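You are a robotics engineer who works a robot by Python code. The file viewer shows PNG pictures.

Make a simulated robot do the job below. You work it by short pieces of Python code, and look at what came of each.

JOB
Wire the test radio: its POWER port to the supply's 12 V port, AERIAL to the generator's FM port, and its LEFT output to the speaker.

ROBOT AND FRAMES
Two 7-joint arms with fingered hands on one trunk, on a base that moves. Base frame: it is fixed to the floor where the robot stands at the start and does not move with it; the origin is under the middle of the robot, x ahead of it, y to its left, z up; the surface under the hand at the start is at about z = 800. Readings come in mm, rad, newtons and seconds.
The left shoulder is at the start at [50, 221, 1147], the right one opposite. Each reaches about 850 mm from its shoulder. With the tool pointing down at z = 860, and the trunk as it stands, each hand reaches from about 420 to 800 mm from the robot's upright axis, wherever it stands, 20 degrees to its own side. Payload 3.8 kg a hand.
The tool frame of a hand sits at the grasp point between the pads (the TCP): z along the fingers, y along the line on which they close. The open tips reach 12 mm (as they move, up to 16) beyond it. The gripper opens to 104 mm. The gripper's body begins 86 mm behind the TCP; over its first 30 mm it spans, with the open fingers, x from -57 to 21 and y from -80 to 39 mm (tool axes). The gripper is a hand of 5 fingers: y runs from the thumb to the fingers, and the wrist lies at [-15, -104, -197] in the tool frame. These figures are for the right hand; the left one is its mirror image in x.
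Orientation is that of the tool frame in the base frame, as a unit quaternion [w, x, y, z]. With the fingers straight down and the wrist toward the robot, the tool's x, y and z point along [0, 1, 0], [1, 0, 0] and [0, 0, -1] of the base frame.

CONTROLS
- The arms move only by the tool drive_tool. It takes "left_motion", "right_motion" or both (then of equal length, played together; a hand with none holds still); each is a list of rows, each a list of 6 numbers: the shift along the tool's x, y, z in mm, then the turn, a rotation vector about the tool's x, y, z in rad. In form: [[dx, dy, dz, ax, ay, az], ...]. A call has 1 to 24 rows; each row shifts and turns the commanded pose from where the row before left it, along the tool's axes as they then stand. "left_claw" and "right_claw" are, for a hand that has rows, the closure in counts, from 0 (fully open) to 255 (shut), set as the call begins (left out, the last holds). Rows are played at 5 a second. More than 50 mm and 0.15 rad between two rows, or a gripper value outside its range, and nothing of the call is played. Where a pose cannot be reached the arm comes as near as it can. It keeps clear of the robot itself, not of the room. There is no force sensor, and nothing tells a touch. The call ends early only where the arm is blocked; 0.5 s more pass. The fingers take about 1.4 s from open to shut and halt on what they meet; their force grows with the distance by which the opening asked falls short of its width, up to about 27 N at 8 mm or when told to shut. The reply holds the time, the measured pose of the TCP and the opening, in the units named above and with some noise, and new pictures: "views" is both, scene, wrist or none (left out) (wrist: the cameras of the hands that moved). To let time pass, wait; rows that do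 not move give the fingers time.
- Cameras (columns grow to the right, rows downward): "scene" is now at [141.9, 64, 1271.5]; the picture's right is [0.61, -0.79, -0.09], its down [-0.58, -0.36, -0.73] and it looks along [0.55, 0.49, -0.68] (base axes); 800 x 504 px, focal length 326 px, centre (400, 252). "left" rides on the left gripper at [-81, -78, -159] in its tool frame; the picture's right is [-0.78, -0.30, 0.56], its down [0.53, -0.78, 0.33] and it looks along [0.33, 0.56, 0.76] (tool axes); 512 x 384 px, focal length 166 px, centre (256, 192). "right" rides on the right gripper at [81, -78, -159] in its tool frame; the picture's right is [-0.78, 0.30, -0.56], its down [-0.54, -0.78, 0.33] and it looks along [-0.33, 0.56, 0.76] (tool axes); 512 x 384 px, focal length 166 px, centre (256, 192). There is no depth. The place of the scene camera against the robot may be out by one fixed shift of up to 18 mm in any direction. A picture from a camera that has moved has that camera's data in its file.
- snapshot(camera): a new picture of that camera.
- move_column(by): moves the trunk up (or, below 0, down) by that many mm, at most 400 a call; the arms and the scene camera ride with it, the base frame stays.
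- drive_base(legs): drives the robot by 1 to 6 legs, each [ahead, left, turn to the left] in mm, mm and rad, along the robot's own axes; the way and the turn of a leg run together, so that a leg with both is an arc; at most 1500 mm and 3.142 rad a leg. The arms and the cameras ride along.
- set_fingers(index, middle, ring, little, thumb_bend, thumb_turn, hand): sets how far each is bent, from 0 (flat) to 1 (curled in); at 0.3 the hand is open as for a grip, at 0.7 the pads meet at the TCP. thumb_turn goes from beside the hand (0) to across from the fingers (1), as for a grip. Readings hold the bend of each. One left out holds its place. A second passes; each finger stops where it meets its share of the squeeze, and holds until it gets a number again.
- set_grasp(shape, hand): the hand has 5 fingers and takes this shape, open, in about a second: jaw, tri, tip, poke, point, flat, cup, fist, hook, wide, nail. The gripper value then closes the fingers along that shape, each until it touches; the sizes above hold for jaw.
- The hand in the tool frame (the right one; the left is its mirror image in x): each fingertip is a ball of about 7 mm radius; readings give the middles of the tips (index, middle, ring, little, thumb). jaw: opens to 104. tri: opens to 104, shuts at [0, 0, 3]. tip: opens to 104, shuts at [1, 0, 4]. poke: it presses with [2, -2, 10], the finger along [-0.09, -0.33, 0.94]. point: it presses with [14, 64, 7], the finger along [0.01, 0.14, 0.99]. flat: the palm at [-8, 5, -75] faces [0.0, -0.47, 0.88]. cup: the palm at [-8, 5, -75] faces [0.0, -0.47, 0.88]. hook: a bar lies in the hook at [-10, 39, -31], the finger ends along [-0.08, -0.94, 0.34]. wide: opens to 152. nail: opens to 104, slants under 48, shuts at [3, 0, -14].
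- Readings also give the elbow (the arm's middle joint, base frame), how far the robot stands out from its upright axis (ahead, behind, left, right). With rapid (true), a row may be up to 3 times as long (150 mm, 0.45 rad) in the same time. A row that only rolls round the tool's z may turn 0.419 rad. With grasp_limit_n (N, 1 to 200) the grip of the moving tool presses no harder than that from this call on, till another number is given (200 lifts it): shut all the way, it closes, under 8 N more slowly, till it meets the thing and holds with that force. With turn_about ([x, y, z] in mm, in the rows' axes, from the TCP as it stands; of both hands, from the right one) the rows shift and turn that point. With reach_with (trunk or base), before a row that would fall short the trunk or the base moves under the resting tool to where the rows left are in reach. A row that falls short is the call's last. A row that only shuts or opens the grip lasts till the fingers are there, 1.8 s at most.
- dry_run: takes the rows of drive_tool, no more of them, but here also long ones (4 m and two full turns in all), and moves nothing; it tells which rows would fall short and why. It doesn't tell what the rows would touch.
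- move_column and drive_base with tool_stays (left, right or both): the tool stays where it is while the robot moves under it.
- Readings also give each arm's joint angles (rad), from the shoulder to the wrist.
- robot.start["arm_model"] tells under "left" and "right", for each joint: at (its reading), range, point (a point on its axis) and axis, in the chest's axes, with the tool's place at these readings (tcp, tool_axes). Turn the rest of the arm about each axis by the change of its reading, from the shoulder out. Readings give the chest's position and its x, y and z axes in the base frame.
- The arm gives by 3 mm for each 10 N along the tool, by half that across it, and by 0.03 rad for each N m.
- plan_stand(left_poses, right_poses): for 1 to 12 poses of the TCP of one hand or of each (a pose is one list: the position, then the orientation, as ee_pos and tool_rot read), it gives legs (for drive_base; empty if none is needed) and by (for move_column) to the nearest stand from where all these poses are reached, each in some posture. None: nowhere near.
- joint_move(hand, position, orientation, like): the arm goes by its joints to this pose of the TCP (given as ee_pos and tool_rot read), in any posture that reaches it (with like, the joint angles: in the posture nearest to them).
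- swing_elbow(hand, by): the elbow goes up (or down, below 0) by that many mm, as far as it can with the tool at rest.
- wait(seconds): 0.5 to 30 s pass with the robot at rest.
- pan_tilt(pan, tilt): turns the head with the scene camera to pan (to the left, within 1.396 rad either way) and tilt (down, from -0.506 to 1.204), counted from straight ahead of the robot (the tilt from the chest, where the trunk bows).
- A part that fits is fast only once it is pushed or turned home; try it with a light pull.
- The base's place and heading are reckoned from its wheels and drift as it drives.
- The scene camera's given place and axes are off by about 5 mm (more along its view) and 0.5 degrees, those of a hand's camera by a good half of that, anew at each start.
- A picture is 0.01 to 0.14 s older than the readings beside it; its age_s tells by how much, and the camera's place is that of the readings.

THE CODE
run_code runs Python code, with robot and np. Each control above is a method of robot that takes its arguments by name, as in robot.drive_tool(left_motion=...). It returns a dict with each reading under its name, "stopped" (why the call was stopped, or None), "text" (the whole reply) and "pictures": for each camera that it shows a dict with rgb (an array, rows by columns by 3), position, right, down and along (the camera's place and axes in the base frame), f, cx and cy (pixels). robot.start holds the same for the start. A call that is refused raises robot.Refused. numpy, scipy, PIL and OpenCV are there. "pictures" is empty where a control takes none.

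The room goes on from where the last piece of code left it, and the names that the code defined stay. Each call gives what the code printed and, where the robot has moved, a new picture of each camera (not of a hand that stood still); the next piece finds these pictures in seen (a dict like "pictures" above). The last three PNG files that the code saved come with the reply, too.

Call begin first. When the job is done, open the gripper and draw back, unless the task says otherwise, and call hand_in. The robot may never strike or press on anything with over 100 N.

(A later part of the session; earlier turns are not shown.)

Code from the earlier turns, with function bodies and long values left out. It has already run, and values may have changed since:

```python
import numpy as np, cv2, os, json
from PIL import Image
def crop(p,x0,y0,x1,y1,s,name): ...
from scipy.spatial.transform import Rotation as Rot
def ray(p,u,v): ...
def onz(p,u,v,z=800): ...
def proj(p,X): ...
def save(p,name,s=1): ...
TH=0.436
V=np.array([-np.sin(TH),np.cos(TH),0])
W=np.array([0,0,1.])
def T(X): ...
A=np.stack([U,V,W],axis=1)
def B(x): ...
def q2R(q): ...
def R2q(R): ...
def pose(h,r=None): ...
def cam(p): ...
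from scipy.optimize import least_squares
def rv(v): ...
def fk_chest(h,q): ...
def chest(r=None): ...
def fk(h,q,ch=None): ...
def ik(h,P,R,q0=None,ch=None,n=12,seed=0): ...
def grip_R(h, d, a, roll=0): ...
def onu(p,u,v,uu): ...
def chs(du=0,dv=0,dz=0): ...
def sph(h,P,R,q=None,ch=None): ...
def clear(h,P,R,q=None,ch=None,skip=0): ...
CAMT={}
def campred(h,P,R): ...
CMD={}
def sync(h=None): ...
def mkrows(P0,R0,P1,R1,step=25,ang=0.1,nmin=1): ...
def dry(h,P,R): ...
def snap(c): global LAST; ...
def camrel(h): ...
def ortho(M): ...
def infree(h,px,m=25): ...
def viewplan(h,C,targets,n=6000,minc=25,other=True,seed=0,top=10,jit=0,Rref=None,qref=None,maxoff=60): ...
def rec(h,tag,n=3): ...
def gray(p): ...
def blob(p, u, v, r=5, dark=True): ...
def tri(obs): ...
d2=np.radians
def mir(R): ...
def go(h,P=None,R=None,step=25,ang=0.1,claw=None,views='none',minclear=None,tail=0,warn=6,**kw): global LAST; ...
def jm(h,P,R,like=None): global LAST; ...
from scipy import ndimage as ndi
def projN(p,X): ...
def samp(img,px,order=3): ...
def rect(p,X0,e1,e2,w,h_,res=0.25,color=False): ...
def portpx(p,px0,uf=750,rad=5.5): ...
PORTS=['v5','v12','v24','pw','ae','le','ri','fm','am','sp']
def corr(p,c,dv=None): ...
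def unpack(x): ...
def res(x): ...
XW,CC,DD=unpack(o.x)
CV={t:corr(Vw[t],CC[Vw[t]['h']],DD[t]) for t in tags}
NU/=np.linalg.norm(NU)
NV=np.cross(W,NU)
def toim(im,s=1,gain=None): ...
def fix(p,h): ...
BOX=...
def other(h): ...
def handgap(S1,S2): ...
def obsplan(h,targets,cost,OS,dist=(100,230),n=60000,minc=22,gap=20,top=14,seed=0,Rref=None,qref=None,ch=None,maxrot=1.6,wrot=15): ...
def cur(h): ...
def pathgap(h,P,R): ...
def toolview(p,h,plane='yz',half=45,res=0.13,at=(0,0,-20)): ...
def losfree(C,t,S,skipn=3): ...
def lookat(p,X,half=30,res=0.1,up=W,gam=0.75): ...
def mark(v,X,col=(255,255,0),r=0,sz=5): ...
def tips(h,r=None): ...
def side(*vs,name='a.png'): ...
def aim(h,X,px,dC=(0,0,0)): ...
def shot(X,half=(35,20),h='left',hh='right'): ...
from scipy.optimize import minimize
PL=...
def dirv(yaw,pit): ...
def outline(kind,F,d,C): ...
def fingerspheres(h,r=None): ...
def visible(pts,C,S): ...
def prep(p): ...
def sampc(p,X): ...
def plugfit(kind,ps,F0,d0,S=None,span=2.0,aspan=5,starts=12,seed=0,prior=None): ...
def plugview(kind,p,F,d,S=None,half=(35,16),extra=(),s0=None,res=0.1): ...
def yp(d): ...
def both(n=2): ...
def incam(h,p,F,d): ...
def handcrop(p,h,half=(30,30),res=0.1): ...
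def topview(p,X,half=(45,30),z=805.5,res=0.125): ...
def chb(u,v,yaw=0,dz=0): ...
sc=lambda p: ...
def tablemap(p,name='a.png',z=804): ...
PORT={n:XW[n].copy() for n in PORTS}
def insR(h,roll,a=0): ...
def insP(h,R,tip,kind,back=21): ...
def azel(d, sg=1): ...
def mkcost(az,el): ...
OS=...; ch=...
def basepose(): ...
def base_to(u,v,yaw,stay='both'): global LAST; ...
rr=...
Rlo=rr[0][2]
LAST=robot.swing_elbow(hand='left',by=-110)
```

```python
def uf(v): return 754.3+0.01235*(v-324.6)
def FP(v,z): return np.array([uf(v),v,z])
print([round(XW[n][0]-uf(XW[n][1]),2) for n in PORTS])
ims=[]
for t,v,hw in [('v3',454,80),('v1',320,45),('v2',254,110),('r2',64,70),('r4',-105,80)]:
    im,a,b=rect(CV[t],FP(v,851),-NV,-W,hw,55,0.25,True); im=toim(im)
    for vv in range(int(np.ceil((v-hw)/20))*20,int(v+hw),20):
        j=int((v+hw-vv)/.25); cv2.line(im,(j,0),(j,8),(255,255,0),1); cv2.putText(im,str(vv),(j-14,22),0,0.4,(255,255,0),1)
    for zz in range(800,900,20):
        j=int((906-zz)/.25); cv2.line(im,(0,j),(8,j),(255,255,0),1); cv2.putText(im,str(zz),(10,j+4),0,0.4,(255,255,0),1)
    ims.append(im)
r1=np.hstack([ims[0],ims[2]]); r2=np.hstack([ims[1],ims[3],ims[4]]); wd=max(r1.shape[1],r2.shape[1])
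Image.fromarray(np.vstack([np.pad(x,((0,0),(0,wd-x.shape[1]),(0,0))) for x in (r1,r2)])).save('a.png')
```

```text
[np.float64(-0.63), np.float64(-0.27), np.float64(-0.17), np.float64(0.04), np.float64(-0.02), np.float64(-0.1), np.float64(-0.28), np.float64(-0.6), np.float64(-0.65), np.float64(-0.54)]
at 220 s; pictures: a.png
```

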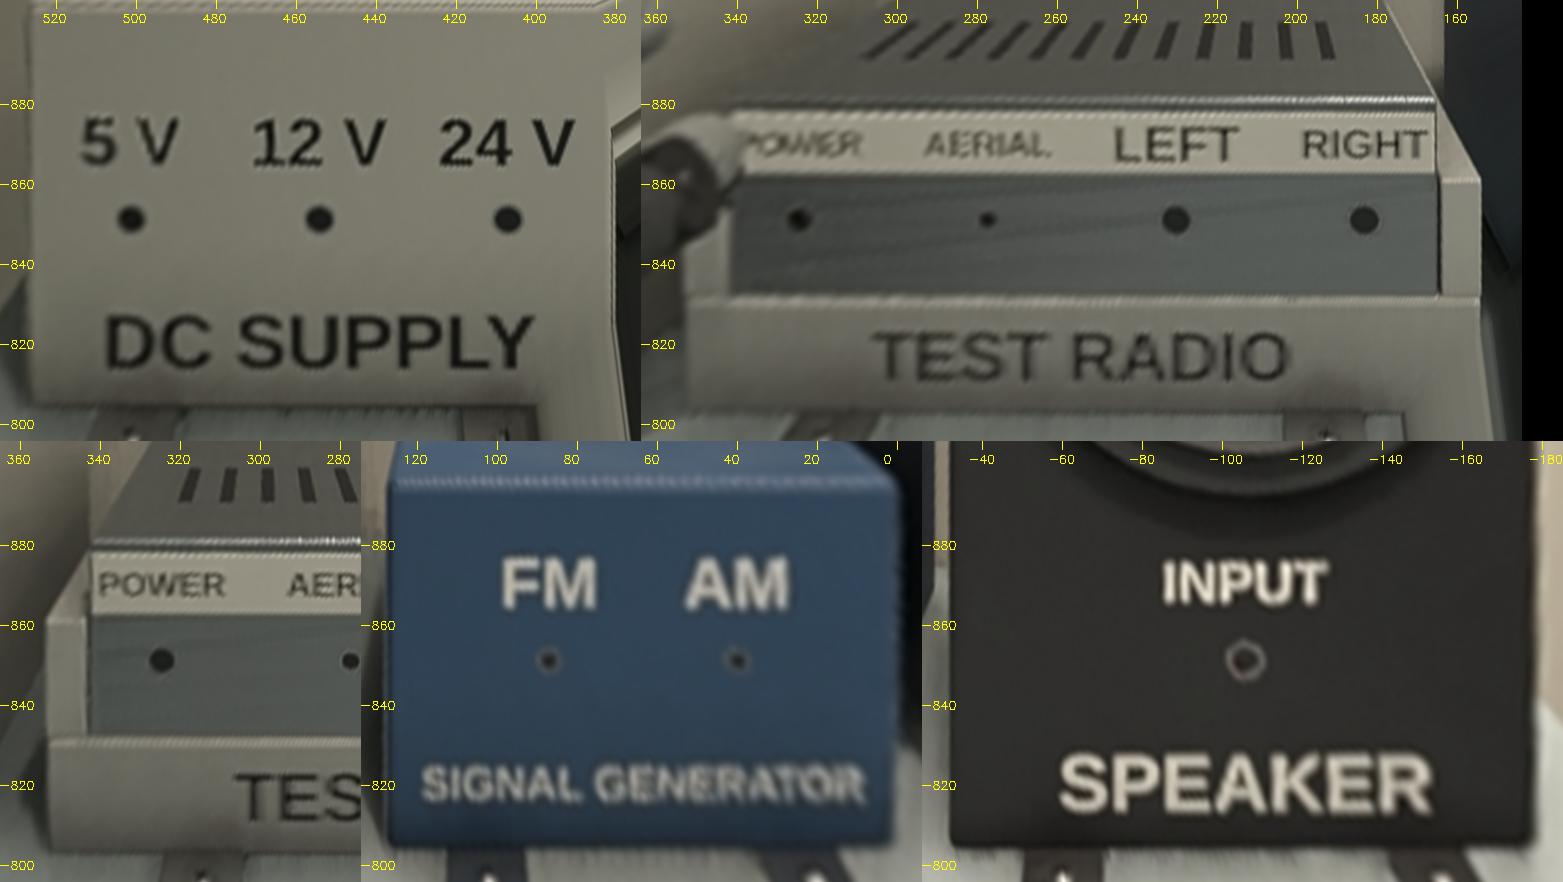

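```python
_pv=np.array([XW[n][1] for n in PORTS])[::-1]; _pu=np.array([XW[n][0] for n in PORTS])[::-1]
def uf(v): return float(np.interp(v,np.r_[-400,_pv,800],np.r_[_pu[0]-0.0122*(_pv[0]+400),_pu,_pu[-1]+0.0122*(800-_pv[-1])]))
LMdef=[('v3',502,870,15,10),('v3',455,870,18,10),('v3',408,870,18,10),('v3',494,820,16,10),('v3',458,820,18,10),('v3',423,821,16,9),
('v1',324,870,15,6.5),('v1',283,870,13,6.5),('v2',230,870,18,6.5),('v2',184,870,16,6.5),('v2',283,817,24,9),('v2',230,817,28,9),
('r2',87,871,16,10),('r2',40,871,16,10),('r2',98,821,22,8),('r2',45,821,28,8),('r4',-105,871,24,9),('r4',-82,821,24,10),('r4',-130,821,24,10)]
LMdef+=[(t,XW[n][1],XW[n][2],7,7) for n,t in [('v5','v3'),('v12','v3'),('v24','v3'),('pw','v1'),('ae','v1'),('le','v2'),('ri','v2'),('fm','r2'),('am','r2'),('sp','r4')]]
LMnames=[None]*19+PORTS
RS=0.4
LM=[]
for (t,v,z,hw,hh),nm in zip(LMdef,LMnames):
    hw=round(hw/RS)*RS; hh=round(hh/RS)*RS; X=FP(v,z); LM.append((X,hw,hh,rect(CV[t],X,-NV,-W,hw,hh,RS)[0].astype(np.float32),nm))
def matchlm(p,search):
    out=[]; Hh,Ww=p['rgb'].shape[:2]; g=gray(p); k=int(search/RS); sr=k*RS
    for X,hw,hh,T_,nm in LM:
        if (X-p['position'])@p['along']<40: continue
        cs=projN(p,np.array([X+a*hw*NV+b*hh*W for a in(-1,1) for b in(-1,1)]))
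        if cs.min()<1 or cs[:,0].max()>Ww-1 or cs[:,1].max()>Hh-1: continue
        dv=X-p['position']; 
        if dv@NU/np.linalg.norm(dv)<0.17: continue
        J=np.stack([proj(p,X-NV)-proj(p,X),proj(p,X-W)-proj(p,X)],1); cov=np.linalg.inv(J.T@J)*0.5**2
        a=np.arange(-hw-sr,hw+sr+1e-6,RS); b=np.arange(-hh-sr,hh+sr+1e-6,RS)
        I=samp(g,projN(p,X-a[None,:,None]*NV-b[:,None,None]*W),order=1).astype(np.float32)
        ev,evec=np.linalg.eigh(cov); cv_=evec@np.diag(np.maximum(ev-0.15,0.02))@evec.T/RS**2; kk=int(min(3*np.sqrt(cv_.max()),12))+1; yy,xx=np.mgrid[-kk:kk+1,-kk:kk+1]; ic=np.linalg.inv(cv_)
        ker=np.exp(-.5*(ic[0,0]*xx**2+2*ic[0,1]*xx*yy+ic[1,1]*yy**2)); Tb=cv2.filter2D(T_,-1,(ker/ker.sum()).astype(np.float32),borderType=cv2.BORDER_REPLICATE)
        Sx=cv2.matchTemplate(I,Tb,cv2.TM_CCOEFF_NORMED); i,j=np.unravel_index(Sx.argmax(),Sx.shape)
        if not(0<i<Sx.shape[0]-1 and 0<j<Sx.shape[1]-1) or Sx[i,j]<0.72: continue
        gr=np.array([Sx[i,j+1]-Sx[i,j-1],Sx[i+1,j]-Sx[i-1,j]])/2; hxy=(Sx[i+1,j+1]+Sx[i-1,j-1]-Sx[i+1,j-1]-Sx[i-1,j+1])/4
        Hs=np.array([[Sx[i,j+1]+Sx[i,j-1]-2*Sx[i,j],hxy],[hxy,Sx[i+1,j]+Sx[i-1,j]-2*Sx[i,j]]]); dd=np.clip(-np.linalg.solve(Hs-1e-9*np.eye(2),gr),-1,1)
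        out.append((X,proj(p,X-NV*(j-k+dd[0])*RS-W*(i-k+dd[1])*RS),float(Sx[i,j]),nm))
    return out
def loc(p,search=4,sp=1.2,sr=0.003,near=None,verbose=False):
    q=p
    for it in range(2):
        ms=matchlm(q,search if it==0 else 2.0)
        if len(ms)<2: 
            if verbose: print('no landmarks')
            return p
        def f(x):
            c=corr(p,np.zeros(6),x); o=[]
            for X,px,s,nm in ms: o+=list((proj(c,X)-px)/(0.15+1.5*(1-s))/(1 if near is None else 0.7+np.linalg.norm(X-near)/120))
            return np.r_[o,x[:3]/sp,x[3:]/sr]
        o=least_squares(f,np.zeros(6),loss='cauchy',x_scale=[1,1,1,.003,.003,.003]); q=corr(p,np.zeros(6),o.x)
    if verbose: print('loc n=%d'%len(ms),'d',o.x[:3],np.degrees(o.x[3:]),'res px %.2f'%np.median([np.linalg.norm(proj(q,X)-px) for X,px,s,nm in ms]))
    q['ms']=ms; return q
OFF=np.zeros(3)
def B(x): return A@(np.array(x,float)-OFF)
def TT(x): return A.T@np.array(x,float)+OFF
def pose(h,r=None):
    r=r or LAST
    return TT(r[h+'_ee_pos']), A.T@q2R(r[h+'_tool_rot'])
def cam(p):
    q=dict(p); q['position']=TT(p['position'])
    for k in ('right','down','along'): q[k]=A.T@np.array(p[k])
    return q
def chest(r=None):
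    r=r or LAST
    return TT(r['chest position']), ortho(A.T@np.array(r['chest axes']).T)
def basepose():
    x,y,th=LAST['robot x, y, heading']; return np.r_[TT([x,y,0])[:2],th-np.arctan2(A[1,0],A[0,0])]
def reloc(ps,search=14):
    global A,OFF
    c0=np.array([750,ps[0]['position'][1],0]); x=np.zeros(3)
    def mv(p,x):
        Rz=rv([0,0,x[2]]); q=dict(p); q['position']=Rz@(p['position']-c0)+c0+[x[0],x[1],0]
        for k in ('right','down','along'): q[k]=Rz@p[k]
        return q
    for s in (search,4):
        ms=[matchlm(mv(p,x),s) for p in ps]
        f=lambda x: np.r_[[e for p,m in zip(ps,ms) for X,px,s_,nm in m for e in (proj(mv(p,x),X)-px)/0.7],x/[15,15,0.015]]
        x=least_squares(f,x,loss='soft_l1',x_scale=[1,1,.002]).x; o=least_squares(f,x,loss='cauchy',x_scale=[1,1,.002]); x=o.x
    print('reloc',[len(m) for m in ms],x[:2],np.degrees(x[2]),'med res',np.median(np.abs(o.fun[:-3]))*0.7)
    Rz=rv([0,0,x[2]]); t=c0-Rz@c0+[x[0],x[1],0]; A=A@Rz.T; OFF=Rz@OFF+t
    for h in CMD: CMD[h]=(Rz@CMD[h][0]+t,Rz@CMD[h][1])
def all3(n=2): return [fix(rec(c,'t',n),c) for c in ('left','right','scene')]
LAST=robot.wait(seconds=0.5)
reloc(all3())
for p in all3(): q=loc(p,verbose=True)
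print(basepose())
```

```text
reloc [10, 9, 22] [-0.42 -1.81] 0.05308144233561493 med res 0.16765990639758854
loc n=10 d [ 0.26  0.   -2.  ] [0.22 0.01 0.  ] res px 0.11
loc n=9 d [-0.18  0.02  0.3 ] [ 0.05 -0.06 -0.05] res px 0.05
loc n=22 d [ 0.91  0.03 -0.66] [-0.01 -0.02 -0.07] res px 0.15
[ 89.45 432.9    0.2 ]
at 221 s; pictures: scene
```

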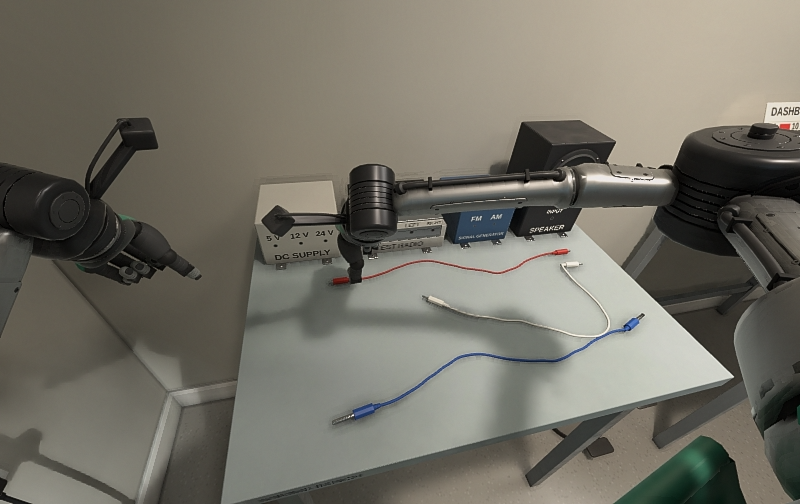

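```python
def look(h,n=2,**k): return loc(fix(rec(h,'t',n),h),**k)
ZT=800.3
def tableplug(kind,ps,F0,yaw0,S=None,span=2.0,aspan=4):
    zc=ZT+(6.5 if kind=='blue' else 5.5); pr_=lambda F,d: 3*(F[2]-zc)**2+3*(28*d[2])**2
    F,d=plugfit(kind,ps,(F0[0],F0[1],zc),dirv(d2(yaw0),0),S,span=span,aspan=aspan,prior=pr_)
    F,d=plugfit(kind,ps,F,d,S,span=0.5,aspan=1,starts=3,prior=pr_); print('plug',F,yp(d)); return F,d
def pickpose(h,F,d,back=20):
    d=np.array([d[0],d[1],0]); R=grip_R(h,d,0); P=F-back*d/np.linalg.norm(d)-R@np.array([3.*(1 if h=='right' else -1),-1.8,0]); P[2]=794.2; return P,R
Pg,Rg=pickpose('right',np.array([684.3,402.7,805.8]),V*0+np.array([0,1,0]))
print(Pg,clear('right',Pg+[0,0,10],Rg,skip=4))
print(go('right',Pg+[-10,-12,35],Rg,step=15,claw=200))
pl,pr=look('left',verbose=True),look('right',verbose=True); S=fingerspheres('right')
F,d=tableplug('red',[pl,pr],(684.3,402.7),90,S)
side(plugview('red',pl,F,d,S),plugview('red',pr,F,d,S)); print(handgap(cur('left'),cur('right')))
```

```text
[686.1 379.7 794.2] (8.9, 'sup', 5)
(array([-1.05, -0.65, -0.7 ]), array([ 0.03,  0.16, -0.02]))
loc n=10 d [ 0.2   0.11 -1.99] [ 0.19  0.02 -0.  ] res px 0.13
loc n=9 d [-0.02 -0.76  1.36] [-0.02 -0.12 -0.08] res px 0.05
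plug [684.72 401.61 805.91] [88.92  0.03]
90.23289065526458
at 222 s; pictures: scene, right, a.png
```

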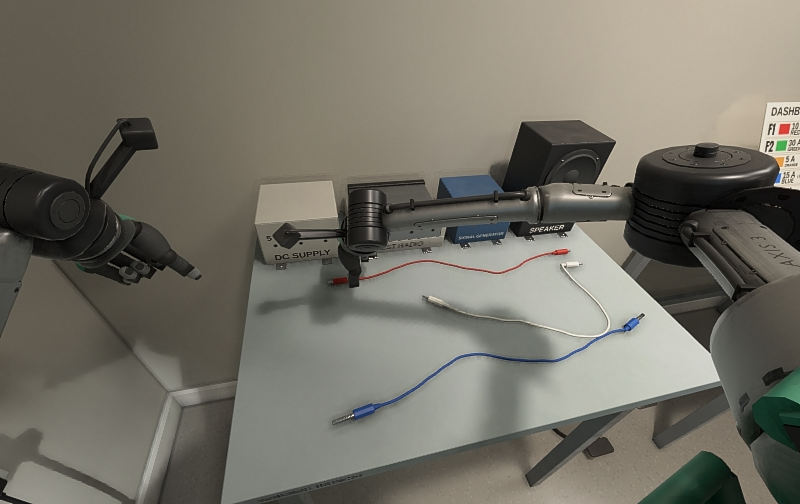

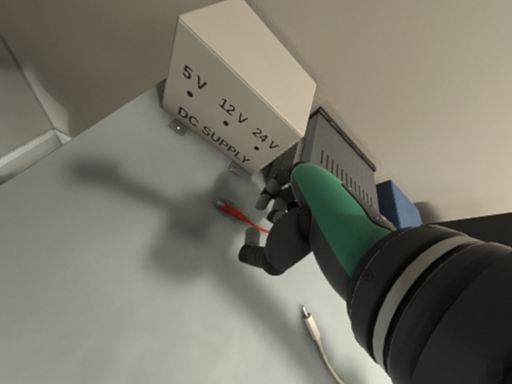

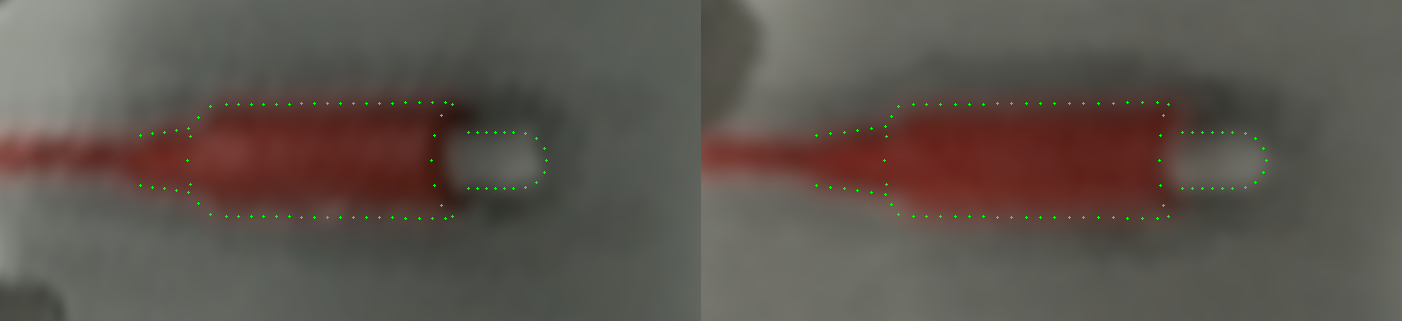

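```python
def truepose(h,p):
    c,M=CAMT[h]; R=np.stack([p['right'],p['down'],p['along']],axis=1)@M.T; return p['position']-R@c,R
def vsync(h,p):
    P,R=truepose(h,p); print('vsync',h,P-CMD[h][0],np.degrees(Rot.from_matrix(R@CMD[h][1].T).as_rotvec()),'read-true',pose(h)[0]-P); CMD[h]=(P,R)
def pick(h,F,d,back=20,lift=24):
    global LAST
    Pg,Rg=pickpose(h,F,d,back)
    go(h,Pg+[0,0,15],Rg,step=10,claw=200); p=look(h); 
    if 'ms' in p: vsync(h,p)
    print('down',go(h,Pg,Rg,step=5),tips(h)[[0,4]].ravel())
    print('shut',go(h,claw=255,grasp_limit_n=5),LAST[h+'_opening'])
    print('lift',go(h,Pg+[0,0,8],step=8),LAST[h+'_opening'])
    go(h,claw=255,grasp_limit_n=20,tail=3); print(LAST[h+'_opening'])
    go(h,Pg+[0,0,lift],step=8); print(LAST[h+'_opening'],np.array(LAST[h+'_fingertips'])[[0,4]].ravel())
    return Pg,Rg
vsync('right',pr)
Pg,Rg=pick('right',F,d)
pl,pr=look('left',verbose=True),look('right',verbose=True); S=fingerspheres('right')
F,d=plugfit('red',[pl,pr],F+[0,0,24],d,S); F,d=plugfit('red',[pl,pr],F,d,S,span=.5,aspan=1,starts=3); print(F,yp(d))
Pt,Rt=truepose('right',pr); print('in tool',Rt.T@(F-Pt),Rt.T@d)
side(plugview('red',pl,F,d,S),plugview('red',pr,F,d,S))
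```

```text
vsync right [-3.13  0.26  1.22] [-0.02  0.05 -0.15] read-true [ 2.08 -0.91 -1.92]
vsync right [0.46 0.25 0.12] [-0.14 -0.38 -0.08] read-true [ 2.28 -0.43 -1.52]
down (array([ 3.1, -2. , -1.3]), array([ 0.04,  0.16, -0.02])) [707.38 379.02 806.85 670.48 379.33 808.55]
shut (array([ 2.88, -2.23, -1.2 ]), array([-0.12,  0.19, -0.02])) 7.7
lift (array([ 1.98, -1.81, -0.2 ]), array([-0.12,  0.19, -0.02])) 6.7
4.5
4.5 [  4.9   8.7 -12.4   3.5 -12.3 -15. ]
loc n=10 d [ 0.43  0.   -2.52] [0.14 0.   0.05] res px 0.15
loc n=9 d [-1.01  0.53 -0.3 ] [ 0.09 -0.01 -0.06] res px 0.05
[686.09 403.02 827.79] [90.61 -1.96]
in tool [ 25.08  -0.48 -10.62] [ 1.   -0.03  0.04]
at 228 s; pictures: scene, right, a.png
```

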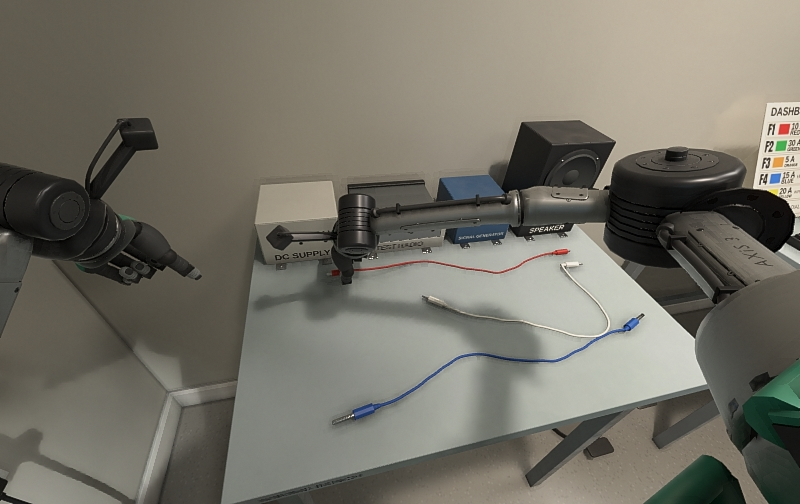

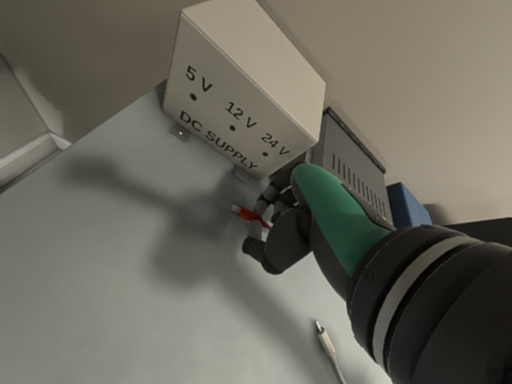

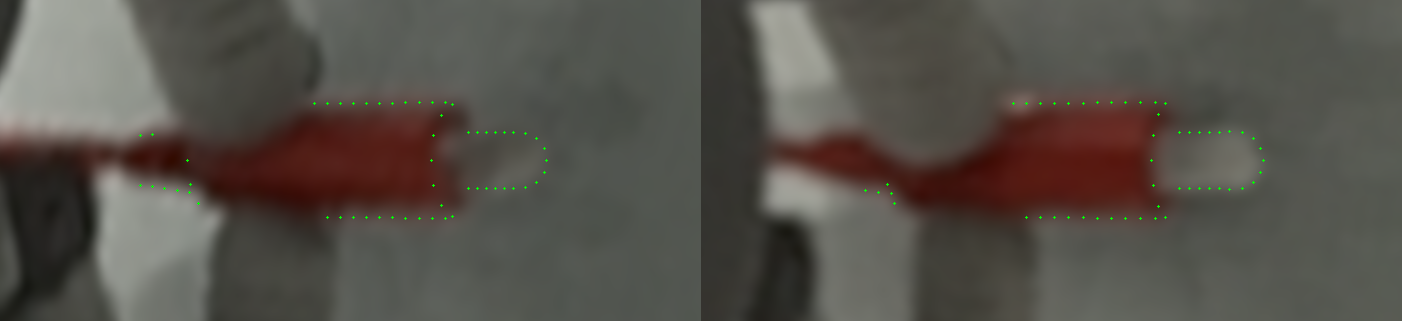

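```python
HELD={'right':dict(kind='red',F=Rt.T@(F-Pt),d=Rt.T@d)}
def alignR(h,roll,dirw=None):
    R=insR(h,roll); d0=R@HELD[h]['d']; dw=NU if dirw is None else dirw; ax=np.cross(d0,dw); return rv(ax)@R
def toolP(h,R,tip):
    H=HELD[h]; return np.array(tip)-R@(H['F']+PL[H['kind']]['pin']*H['d'])
R=alignR('right',30); P=toolP('right',R,PORT['v12']-45*NU); print(P)
Rm=grip_R('right',dirv(d2(50),0),0,d2(15)); Pm=np.array([660,410,865.])
print(pathgap('right',Pm,Rm))
print(go('right',CMD['right'][0]+[-20,0,35],step=10))
print(go('right',Pm,Rm,step=10,ang=0.07,minclear=12)); print(pathgap('right',P,R))
print(go('right',P,R,step=10,ang=0.07,minclear=12)); print(LAST['right_opening'],LAST['right_joint angles'],TT(LAST['right_elbow']))
OS=[cur('right'),sph('right',P+50*NU,R,LAST['right_joint angles'])]
Rref=CMD['left'][1]
rA=obsplan('left',[PORT['v12'],PORT['v12']-45*NU,PORT['v5']+[0,0,20],PORT['v24']+[0,0,-30]],mkcost(60,15),OS,maxrot=1.5,wrot=8,n=120000,dist=(90,240))
rB=obsplan('left',[PORT['v12'],PORT['v12']-45*NU,PORT['v5']+[0,0,20],PORT['v24']+[0,0,-30]],mkcost(62,55),OS,maxrot=1.5,wrot=8,n=120000,dist=(90,240))
for rr in (rA,rB): print([(np.round(azel((PORT['v12']-r_[4])/np.linalg.norm(PORT['v12']-r_[4]))),round(np.linalg.norm(PORT['v12']-r_[4])),pathgap('left',r_[1],r_[2])) for r_ in rr])
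```

```text
[676.72 461.16 841.58]
(np.float64(53.295655206979944), 9.1)
(array([ 4.04, -0.53, -1.8 ]), array([ 0.04,  0.16, -0.02]))
(array([ 2.33, -1.53, -1.4 ]), array([-0.15,  0.49,  0.28]))
(np.float64(46.34711606573288), 28.6)
(array([ 3.36, -0.73, -1.68]), array([0.35, 0.34, 0.05]))
4.6 [1.484, 0.45, -1.466, 1.285, 1.309, -1.616, 2.663] [ 469.51  185.79 1086.2 ]
cost 68 P [672. 605. 739.] z [-0.11 -0.68 -0.72] cam [648. 644. 921.] px [457.  91.] rot 0.55 [ 0.76  0.27 -0.54  1.11  0.96 -1.02  0.52]
cost 69 P [712. 592. 743.] z [-0.02 -0.72 -0.69] cam [640. 652. 905.] px [387. 109.] rot 0.83 [ 0.83  0.12 -0.37  0.8   1.25 -0.88 -0.19]
cost 72 P [766. 586. 766.] z [ 0.08 -0.6  -0.8 ] cam [672. 622. 924.] px [403. 133.] rot 0.86 [ 1.01  0.04 -0.44  0.59  1.23 -0.74 -0.34]
cost 73 P [779. 588. 783.] z [ 0.18 -0.64 -0.75] cam [664. 631. 925.] px [396. 154.] rot 0.95 [ 0.99  0.02 -0.32  0.58  1.34 -0.71 -0.57]
cost 57 P [604. 488. 858.] z [-0.54 -0.76 -0.35] cam [ 706.  552. 1003.] px [310.  69.] rot 0.96 [ 1.16  0.21 -0.95  1.02  1.48 -1.54  1.14]
cost 59 P [782. 561. 821.] z [ 0.02 -0.44 -0.9 ] cam [711. 556. 995.] px [379. 204.] rot 0.69 [ 1.16  0.07 -0.78  0.74  0.9  -0.84  0.36]
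cost 60 P [720. 596. 812.] z [ 0.05 -0.4  -0.92] cam [696. 560. 994.] px [443. 205.] rot 0.17 [ 1.    0.24 -0.84  1.23  0.48 -1.23  1.21]
cost 61 P [746. 592. 811.] z [-0.18 -0.29 -0.94] cam [714. 557. 993.] px [406. 151.] rot 0.69 [ 1.21  0.08 -0.84  0.75  0.82 -1.11  0.44]
[(array([60., 18.]), 229, (np.float64(48.63649546882269), 36.4)), (array([60., 13.]), 235, (np.float64(49.015213832957386), 32.4)), (array([63., 21.]), 201, (np.float64(40.34677369443469), 25.8)), (array([63., 20.]), 212, (np.float64(42.953729502713514), 28.6))]
[(array([63., 54.]), 187, (np.float64(24.561509089012233), 23.4)), (array([66., 52.]), 181, (np.float64(9.36719661027385), 24.8)), (array([61., 50.]), 188, (np.float64(13.669168511349852), 32.0)), (array([68., 52.]), 180, (np.float64(12.80276921118626), 34.6))]
at 235 s; pictures: scene, right
```

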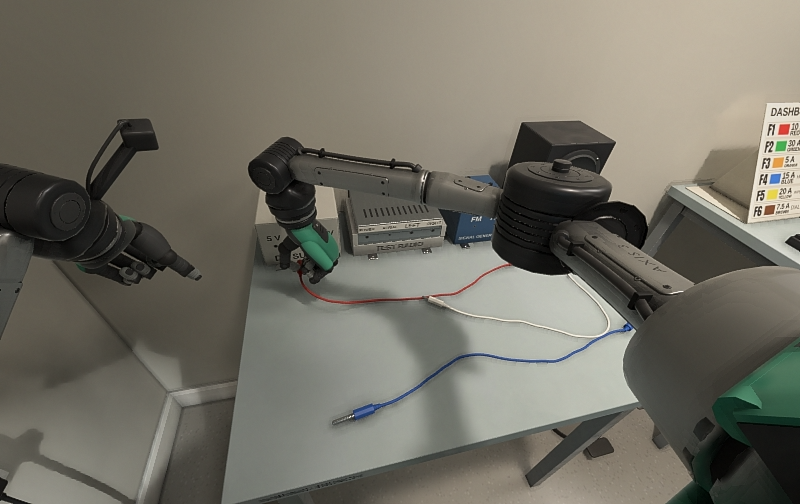

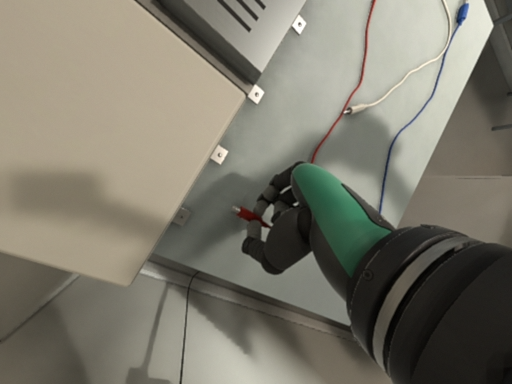

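```python
OA=(rA[2][1],rA[2][2])
print(go('left',OA[0]+[-30,30,60],OA[1],step=15,minclear=20)); print(go('left',*OA,step=15,minclear=20))
def predplug(h,PR=None):
    P,R=PR or CMD[h]; return P+R@HELD[h]['F'],R@HELD[h]['d']
pl=look('left',3,verbose=True); pr=fix(rec('right','t',3),'right'); S=fingerspheres('right')
F,d=predplug('right'); print(F,yp(d))
F,d=plugfit('red',[pl,pr],F,d,S,span=3); F,d=plugfit('red',[pl,pr],F,d,S,span=.5,aspan=1,starts=3); print(F,yp(d))
Pt,Rt=truepose('right',pr); print('in tool',Rt.T@(F-Pt),Rt.T@d)
side(plugview('red',pl,F,d,S),plugview('red',pr,F,d,S)); save(pl,'b.png',2)
```

```text
(array([0.68, 0.22, 0.63]), array([-0.31, -0.16, -0.08]))
(array([ 0.59, -1.99,  0.63]), array([-0.31, -0.16, -0.08]))
loc n=11 d [-0.52 -1.93 -0.76] [ 0.19  0.05 -0.01] res px 0.21
[701.34 454.86 851.4 ] [-0.7 -0. ]
[702.55 454.79 851.57] [2.1  1.34]
in tool [ 26.45  -1.55 -10.78] [ 1.   -0.09  0.03]
at 239 s; pictures: scene, left, a.png, b.png
```

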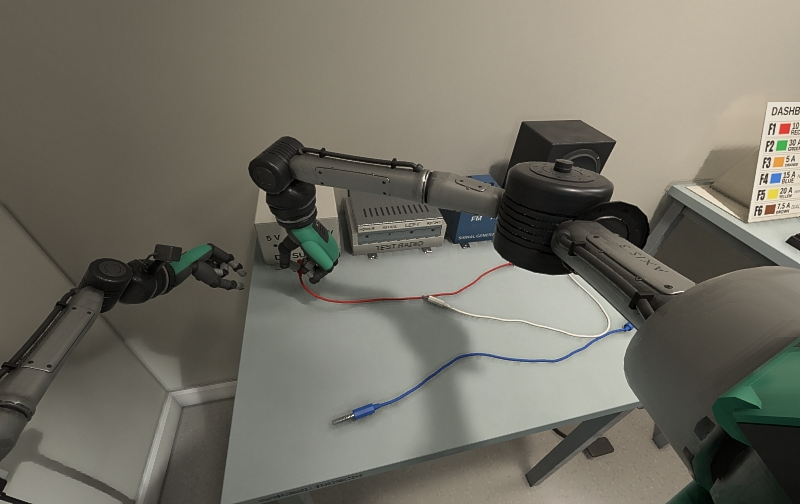

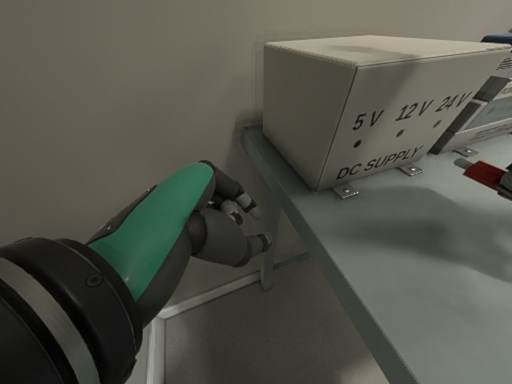

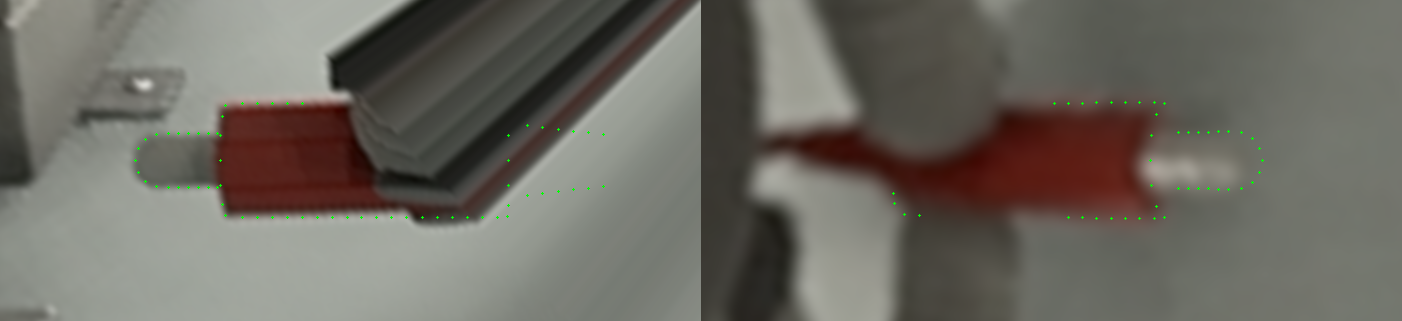

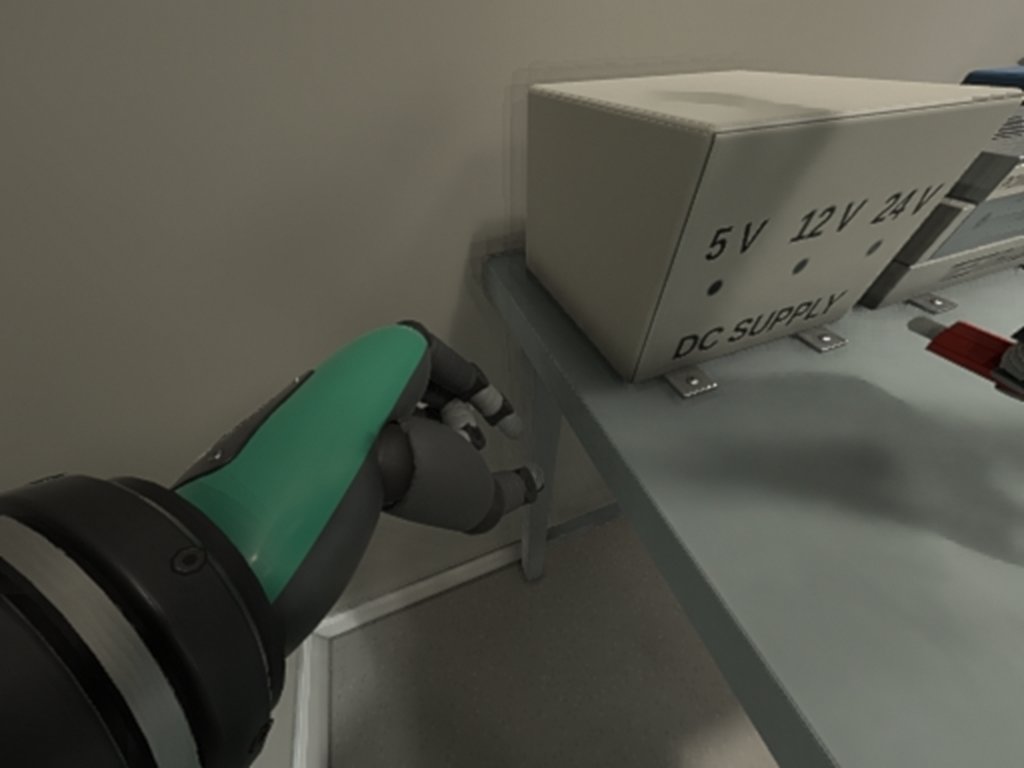

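```python
_vis0=visible
def inimg(p,pts,m=3):
    px=projN(p,pts); Hh,Ww=p['rgb'].shape[:2]; return (px[:,0]>m)&(px[:,1]>m)&(px[:,0]<Ww-m)&(px[:,1]<Hh-m)
def plugfit(kind,ps,F0,d0,S=None,span=2.0,aspan=5,starts=12,seed=0,prior=None,umax=None):
    F0=np.array(F0,float); d0=np.array(d0,float); d0/=np.linalg.norm(d0); rs=np.random.RandomState(seed)
    e1=np.cross(W,d0); e1/=np.linalg.norm(e1); e2=np.cross(d0,e1)
    base=[]
    for p in ps:
        pts,nor,grp=outline(kind,F0,d0,p['position']); ok=visible(pts,p['position'],S)&inimg(p,pts)
        if umax is not None: ok&=pts[:,0]<umax
        base.append((pts[ok]-F0,nor[ok],grp[ok]))
    wg=np.array([1,1.3,0.7,1.3,1.3,0.7])
    def un(x): 
        Rm=rv((x[3]*e2-x[4]*e1)/20); return F0+x[0]*d0+x[1]*e1+x[2]*e2,Rm
    def cost(x,dl):
        F,Rm=un(x); c=0
        for p,(pts,nor,grp) in zip(ps,base):
            X=pts@Rm.T+F; N=nor@Rm.T; cc=sampc(p,np.stack([X+dl*N,X-dl*N])); df=cc[0]-cc[1]
            lum=df.mean(1); g=np.sqrt(lum**2+6*((df-lum[:,None])**2).mean(1))
            c-=(wg[grp]*g/(g+25)).sum()
        return c+0.02*(x@x)+(prior(F,Rm@d0) if prior else 0)
    best=[]
    for k in range(starts):
        x=np.r_[rs.uniform(-span,span,3),rs.uniform(-1,1,2)*np.radians(aspan)*20]*(k>0)
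        o=minimize(cost,x,args=(1.0,),method='Nelder-Mead',options=dict(initial_simplex=np.vstack([x,x+np.eye(5)*0.8]),xatol=0.05,fatol=0.01)); best.append((o.fun,o.x))
    x=min(best,key=lambda b:b[0])[1]
    o=minimize(cost,x,args=(0.7,),method='Nelder-Mead',options=dict(initial_simplex=np.vstack([x,x+np.eye(5)*0.3]),xatol=0.01,fatol=0.002))
    F,Rm=un(o.x); return F,Rm@d0
PL['red'].update(rb=5.6,pin=9.0)
print(go('right',CMD['right'][0]+36*NU,step=8))
pA=look('left',3,verbose=True,near=PORT['v12'])
OS=[cur('right'),sph('right',CMD['right'][0]+18*NU,CMD['right'][1],LAST['right_joint angles'])]
rB=obsplan('left',[PORT['v12'],PORT['v12']-50*NU,PORT['v5']+[0,0,20],PORT['v24']+[0,0,-30]],mkcost(55,55),OS,maxrot=1.2,wrot=10,n=150000,dist=(90,240),gap=28)
print([(np.round(azel((PORT['v12']-r_[4])/np.linalg.norm(PORT['v12']-r_[4]))),round(np.linalg.norm(PORT['v12']-r_[4])),pathgap('left',r_[1],r_[2])) for r_ in rB])
```

```text
(array([ 2.11,  0.21, -0.18]), array([0.32, 0.55, 0.24]))
loc n=7 d [-0.88 -0.61 -0.73] [ 0.16 -0.01 -0.07] res px 0.13
cost 66 P [811. 575. 855.] z [ 0.19 -0.35 -0.92] cam [ 696.  566. 1003.] px [401. 206.] rot 0.32 [ 1.2   0.12 -0.85  0.76  1.05 -0.67  0.05]
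cost 69 P [735. 563. 822.] z [-0.13 -0.49 -0.86] cam [ 690.  571. 1004.] px [350. 167.] rot 0.33 [ 1.14  0.2  -0.87  0.94  1.06 -1.01  0.44]
cost 69 P [756. 611. 801.] z [-0.2  -0.01 -0.98] cam [700. 556. 971.] px [388.  68.] rot 0.69 [ 1.38 -0.03 -1.02  0.41  1.03 -1.02 -0.08]
cost 69 P [811. 561. 895.] z [ 0.23 -0.52 -0.82] cam [ 692.  576. 1040.] px [372. 254.] rot 0.19 [ 1.16  0.16 -0.78  0.89  1.1  -0.65  0.16]
[(array([62., 50.]), 198, (np.float64(31.12635496673616), 22.7)), (array([61., 49.]), 203, (np.float64(33.32916629165099), 14.7)), (array([61., 46.]), 167, (np.float64(32.403312955541196), 26.4)), (array([62., 54.]), 233, (np.float64(33.37766409108629), 21.6))]
at 241 s; pictures: scene, right
```

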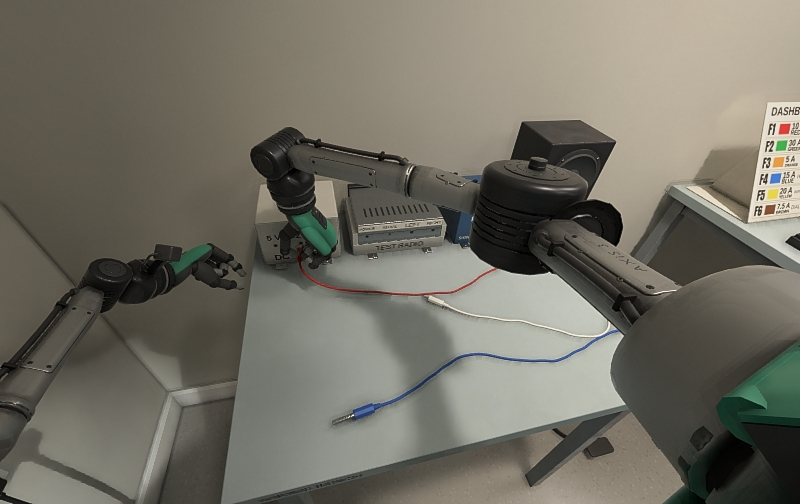

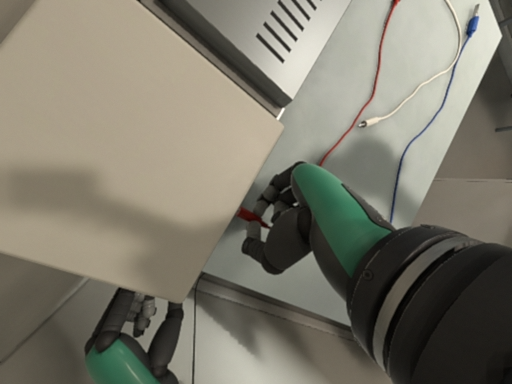

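```python
r0=rec('right','t',2)
OB=(rB[0][1],rB[0][2])
print(go('left',*OB,step=15,minclear=18))
pB=look('left',3,verbose=True,near=PORT['v12']); r1=rec('right','t',2)
def imshift(p,q,box):
    x0,y0,x1,y1=box; a=gray(p)[y0:y1,x0:x1].astype(np.float32); b=gray(q)[y0:y1,x0:x1].astype(np.float32); Wm=np.eye(2,3,dtype=np.float32)
    try: cc,Wm=cv2.findTransformECC(a,b,Wm,cv2.MOTION_TRANSLATION,(3,60,1e-5),None,3)
    except Exception as e: return None
    return Wm[:,2]
print('own cam shift px',imshift(r0,r1,(200,20,330,140)))
S=fingerspheres('right'); F,d=predplug('right')
def report(kind,ps,F,d,port,S,name='a.png'):
    tip=F+PL[kind]['pin']*d; e=tip-PORT[port]
    print('tip-port: n %.2f v %.2f z %.2f | yaw %.2f pitch %.2f'%(e@NU,e@NV,e[2],yp(d)[0]+0.7,yp(d)[1]))
    side(*[plugview(kind,p,F,d,S,extra=[PORT[port]],s0=0,half=(34,20) if len(ps)<3 else (25,18)) for p in ps],name=name); return e
F,d=plugfit('red',[pA,pB],F,d,S,span=2); F,d=plugfit('red',[pA,pB],F,d,S,span=.5,aspan=1,starts=3)
e=report('red',[pA,pB],F,d,'v12',S)
```

```text
(array([-0.04, -0.16,  0.56]), array([-0.26, -0.06, -0.01]))
no landmarks
own cam shift px [-0.73  0.46]
tip-port: n -7.04 v 1.90 z -1.02 | yaw 2.18 pitch 0.02
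at 243 s; pictures: scene, left, a.png
```

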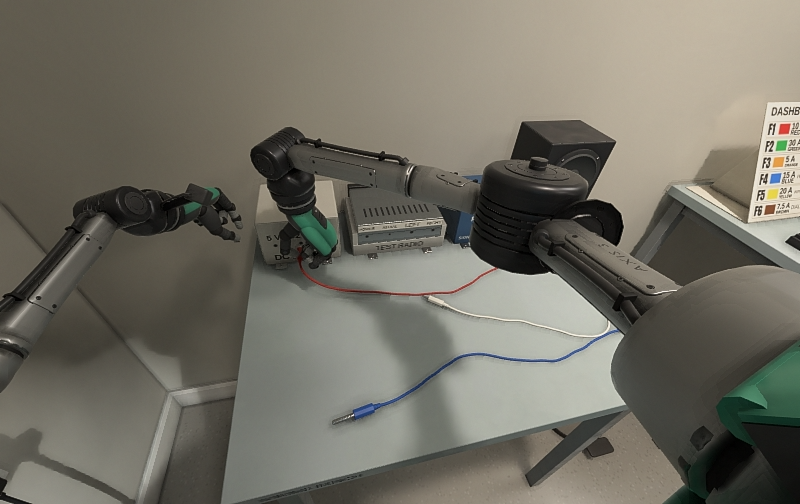

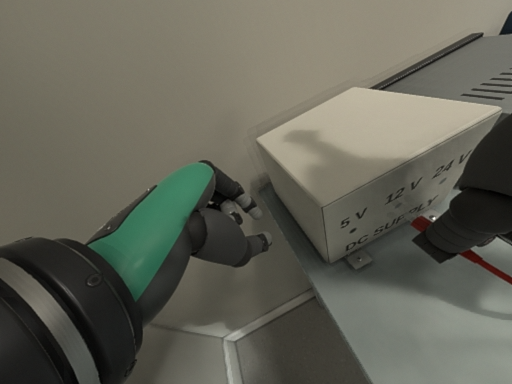

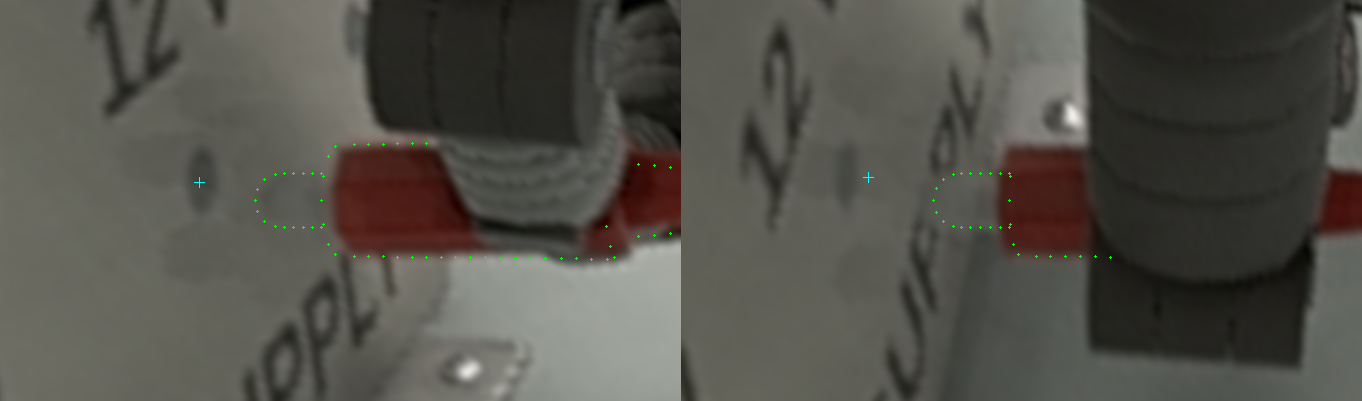

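```python
_loc0=loc
def coarse(p,rng=3.6):
    g=gray(p); use=[]
    for X,hw,hh,T_,nm in LM:
        if nm is not None or (X-p['position'])@p['along']<40: continue
        a=np.arange(-hw,hw+1e-6,RS)[::2]; b=np.arange(-hh,hh+1e-6,RS)[::2]; G_=X-a[None,:,None]*NV-b[:,None,None]*W
        dv=X-p['position']
        if not inimg(p,G_.reshape(-1,3),4).all() or dv@NU/np.linalg.norm(dv)<0.17: continue
        t=ndi.gaussian_filter(T_,1.5)[::2,::2]; t=(t-t.mean())/t.std(); use.append((G_,t))
    if not use: return p,0
    c=np.mean([u_[0].mean((0,1)) for u_ in use],0); dv=c-p['position']; dv/=np.linalg.norm(dv); e1=np.cross(dv,W); e1/=np.linalg.norm(e1); e2=np.cross(dv,e1); best=(-1,None)
    for x in np.arange(-rng,rng+.01,0.6):
        for y in np.arange(-rng,rng+.01,0.6):
            s=0; sh=x*e1+y*e2
            for G_,t in use:
                I=samp(g,projN(p,G_-sh),order=1); s+=max(((I-I.mean())*t).mean()/(I.std()+1e-3),0)**3
            if s>best[0]: best=(s,sh)
    return best[1],best[0]
def loc(p,search=4,sp=1.4,sr=0.003,near=None,verbose=False):
    sh,s=coarse(p); q=p if s<0.3 else corr(p,np.zeros(6),np.r_[sh,0,0,0])
    for it in range(2):
        ms=matchlm(q,3.0 if it==0 else 2.0)
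        if len(ms)<2: 
            print('no landmarks'); return p
        def f(x):
            c=corr(p,np.zeros(6),x); o=[]
            for X,px,s,nm in ms: o+=list((proj(c,X)-px)/(0.15+1.5*(1-s))/(1 if near is None else 0.7+np.linalg.norm(X-near)/120))
            return np.array(o)
        def fr(x):
            r_=f(x); return np.r_[np.sign(r_)*np.sqrt(np.log1p(r_**2/2)*2),x[:3]/sp,x[3:]/sr]
        o=least_squares(fr,np.r_[q['position']-p['position'],0,0,0],x_scale=[1,1,1,.003,.003,.003]); q=corr(p,np.zeros(6),o.x)
    if verbose: print('loc n=%d'%len(ms),'d',o.x[:3],np.degrees(o.x[3:]),'res px %.2f'%np.median([np.linalg.norm(proj(q,X)-px) for X,px,s,nm in ms]))
    q['ms']=ms; return q
pB=loc(pB,verbose=True,near=PORT['v12'])
F,d=plugfit('red',[pA,pB],F,d,S,span=2); F,d=plugfit('red',[pA,pB],F,d,S,span=.5,aspan=1,starts=3)
e=report('red',[pA,pB],F,d,'v12',S)
```

```text
loc n=9 d [-1.86 -1.14 -1.09] [ 0.09  0.04 -0.05] res px 0.24
tip-port: n -8.67 v 0.94 z -2.29 | yaw -1.28 pitch -3.89
at 243 s; pictures: a.png
```

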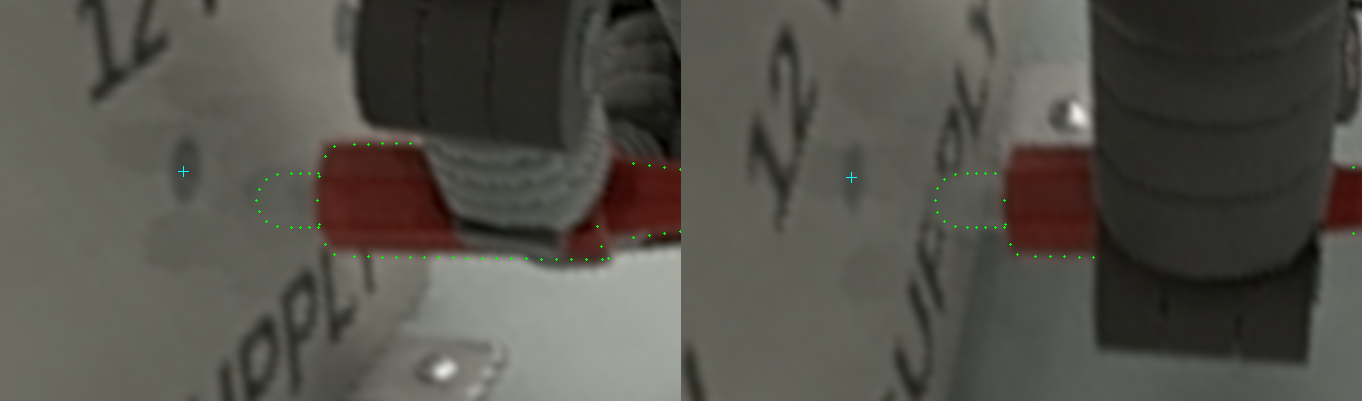

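```python
CH={'red':np.array([1,-1,0.]),'blue':np.array([-1,0,1.]),'white':np.array([1.25,0.25,-0.75])}
def silfit(kind,ps,F0,d0,S=None,umax=None,dprior=None,zprior=None,chv=None,thr=14,verbose=True,rng0=2.4):
    F=np.array(F0,float); d=np.array(d0,float); d/=np.linalg.norm(d); cv_=CH[kind] if chv is None else np.array(chv,float); dr=np.zeros((len(ps),2))
    for it,rng in enumerate((rng0,rng0,1.4,1.0)):
        e1=np.cross(W,d); e1/=np.linalg.norm(e1); e2=np.cross(d,e1); rowsA=[]; rb=[]; found=[]
        for k,p in enumerate(ps):
            pts,nor,grp=outline(kind,F,d,p['position']); v=F-p['position']; v/=np.linalg.norm(v); dv=d@v
            m=PL[kind]; n=np.cross(d,v); n/=np.linalg.norm(n); b=np.cross(n,d)
            # rim samples on the silhouette side
            for g,s0,sg in ((4,0,1),(5,-m['L'],-1)):
                I=np.nonzero(grp==g)[0]; ang=np.radians(np.arange(-75,76,25)); far=1 if sg*dv<0 else -1
                far=1 if sg*dv>0 else -1
                far=np.sign(sg*(b@(d-dv*v)))
                pts[I]=F+s0*d+m['rb']*(far*np.cos(ang)[:,None]*b+np.sin(ang)[:,None]*n); nor[I]=nor[I]*sg
            lat=np.abs((pts-F)@n)
            ok=visible(pts,p['position'],S)&inimg(p,pts)&((grp==0)|(grp==2)|((grp==4)&(lat<m['rb']*.8))|((grp==5)&(lat>4.2)&(lat<m['rb']*.8)))
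            if umax is not None: ok&=pts[:,0]<umax
            ts=np.arange(-rng-1.6,rng+1.61,0.1); fv=[]
            for X,N,g in zip(pts[ok],nor[ok],grp[ok]):
                X=X+N*(dr[k,0] if g==0 else dr[k,1] if g==2 else 0)
                pr_=sampc(p,X+ts[:,None]*N)@cv_; gd=pr_[:-16]-pr_[16:]; tt=ts[8:-8]; sel=np.abs(tt)<=rng; i=np.argmax(np.where(sel,gd,-1e9))
                if gd[i]<thr or not sel[max(i-1,0)] or not sel[min(i+1,len(sel)-1)]: continue
                j=i+8; a_,b_=pr_[max(j-13,0)],pr_[min(j+13,len(ts)-1)]; seg=pr_[max(j-13,0):j+14]; t_=ts[max(j-13,0)]+0.1*(np.clip((seg-b_)/(a_-b_+1e-6),0,1).sum()-0.5)
                s=(X-F)@d; row=np.zeros(5+2*len(ps)); row[:5]=[N@d,N@e1,N@e2,s*(N@e1),s*(N@e2)]
                if g==0: row[5+2*k]=1
                if g==2: row[6+2*k]=1
                rowsA.append(row); rb.append(t_); fv.append(X+t_*N)
            found.append(fv)
        Am=np.array(rowsA); rb=np.array(rb); w=np.ones(len(rb)); nP=Am.shape[1]
        Pm=np.diag(np.r_[0.05,0.05,0.05,1.,1.,np.ones(nP-5)*0.8]); pb=np.r_[np.zeros(5),-0.8*dr.ravel()]
        if dprior is not None:
            dp,sg=dprior; Pm[3,3]=Pm[4,4]=0.3/np.radians(sg); pb[3]=Pm[3,3]*(dp@e1); pb[4]=Pm[4,4]*(dp@e2)
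        if zprior is not None:
            Pm[2,2]=3; pb[2]=3*(zprior-F[2]); Pm[4,4]=100; pb[4]=-100*d[2]
        for _ in range(8):
            x=np.linalg.lstsq(np.vstack([Am*w[:,None],Pm]),np.r_[rb*w,pb],rcond=None)[0]; r_=rb-Am@x; w=1/np.sqrt(1+(r_/(0.5 if it<2 else 0.2))**2)
        F=F+x[0]*d+x[1]*e1+x[2]*e2; d=d+x[3]*e1+x[4]*e2; d/=np.linalg.norm(d); dr+=x[5:].reshape(-1,2)
    if verbose: print('sil n',[len(f) for f in found],'med res %.2f'%np.median(np.abs(r_)),'dr',dr.ravel())
    for p,f in zip(ps,found): p['found']=f
    return F,d
_pv0=plugview
def plugview(kind,p,F,d,S=None,**k):
    v=_pv0(kind,p,F,d,S,**k)
    for X in p.get('found',[]):
        u_,v_=proj(v,X); cv2.circle(v['rgb'],(int(round(u_-.5)),int(round(v_-.5))),1,(255,255,0),-1)
    return v
F,d=silfit('red',[pA,pB],F,NU,S)
e=report('red',[pA,pB],F,d,'v12',S)
Pt,Rt=truepose('right',fix(r1,'right')); print('in tool',Rt.T@(F-Pt),Rt.T@d)
```

```text
sil n [33, 16] med res 0.06 dr [ 0.03  0.27 -0.12 -0.18]
tip-port: n -8.64 v 1.58 z -1.09 | yaw -0.35 pitch -2.44
in tool [ 25.44  -2.05 -12.04] [ 1.   -0.01  0.06]
at 243 s; pictures: a.png
```

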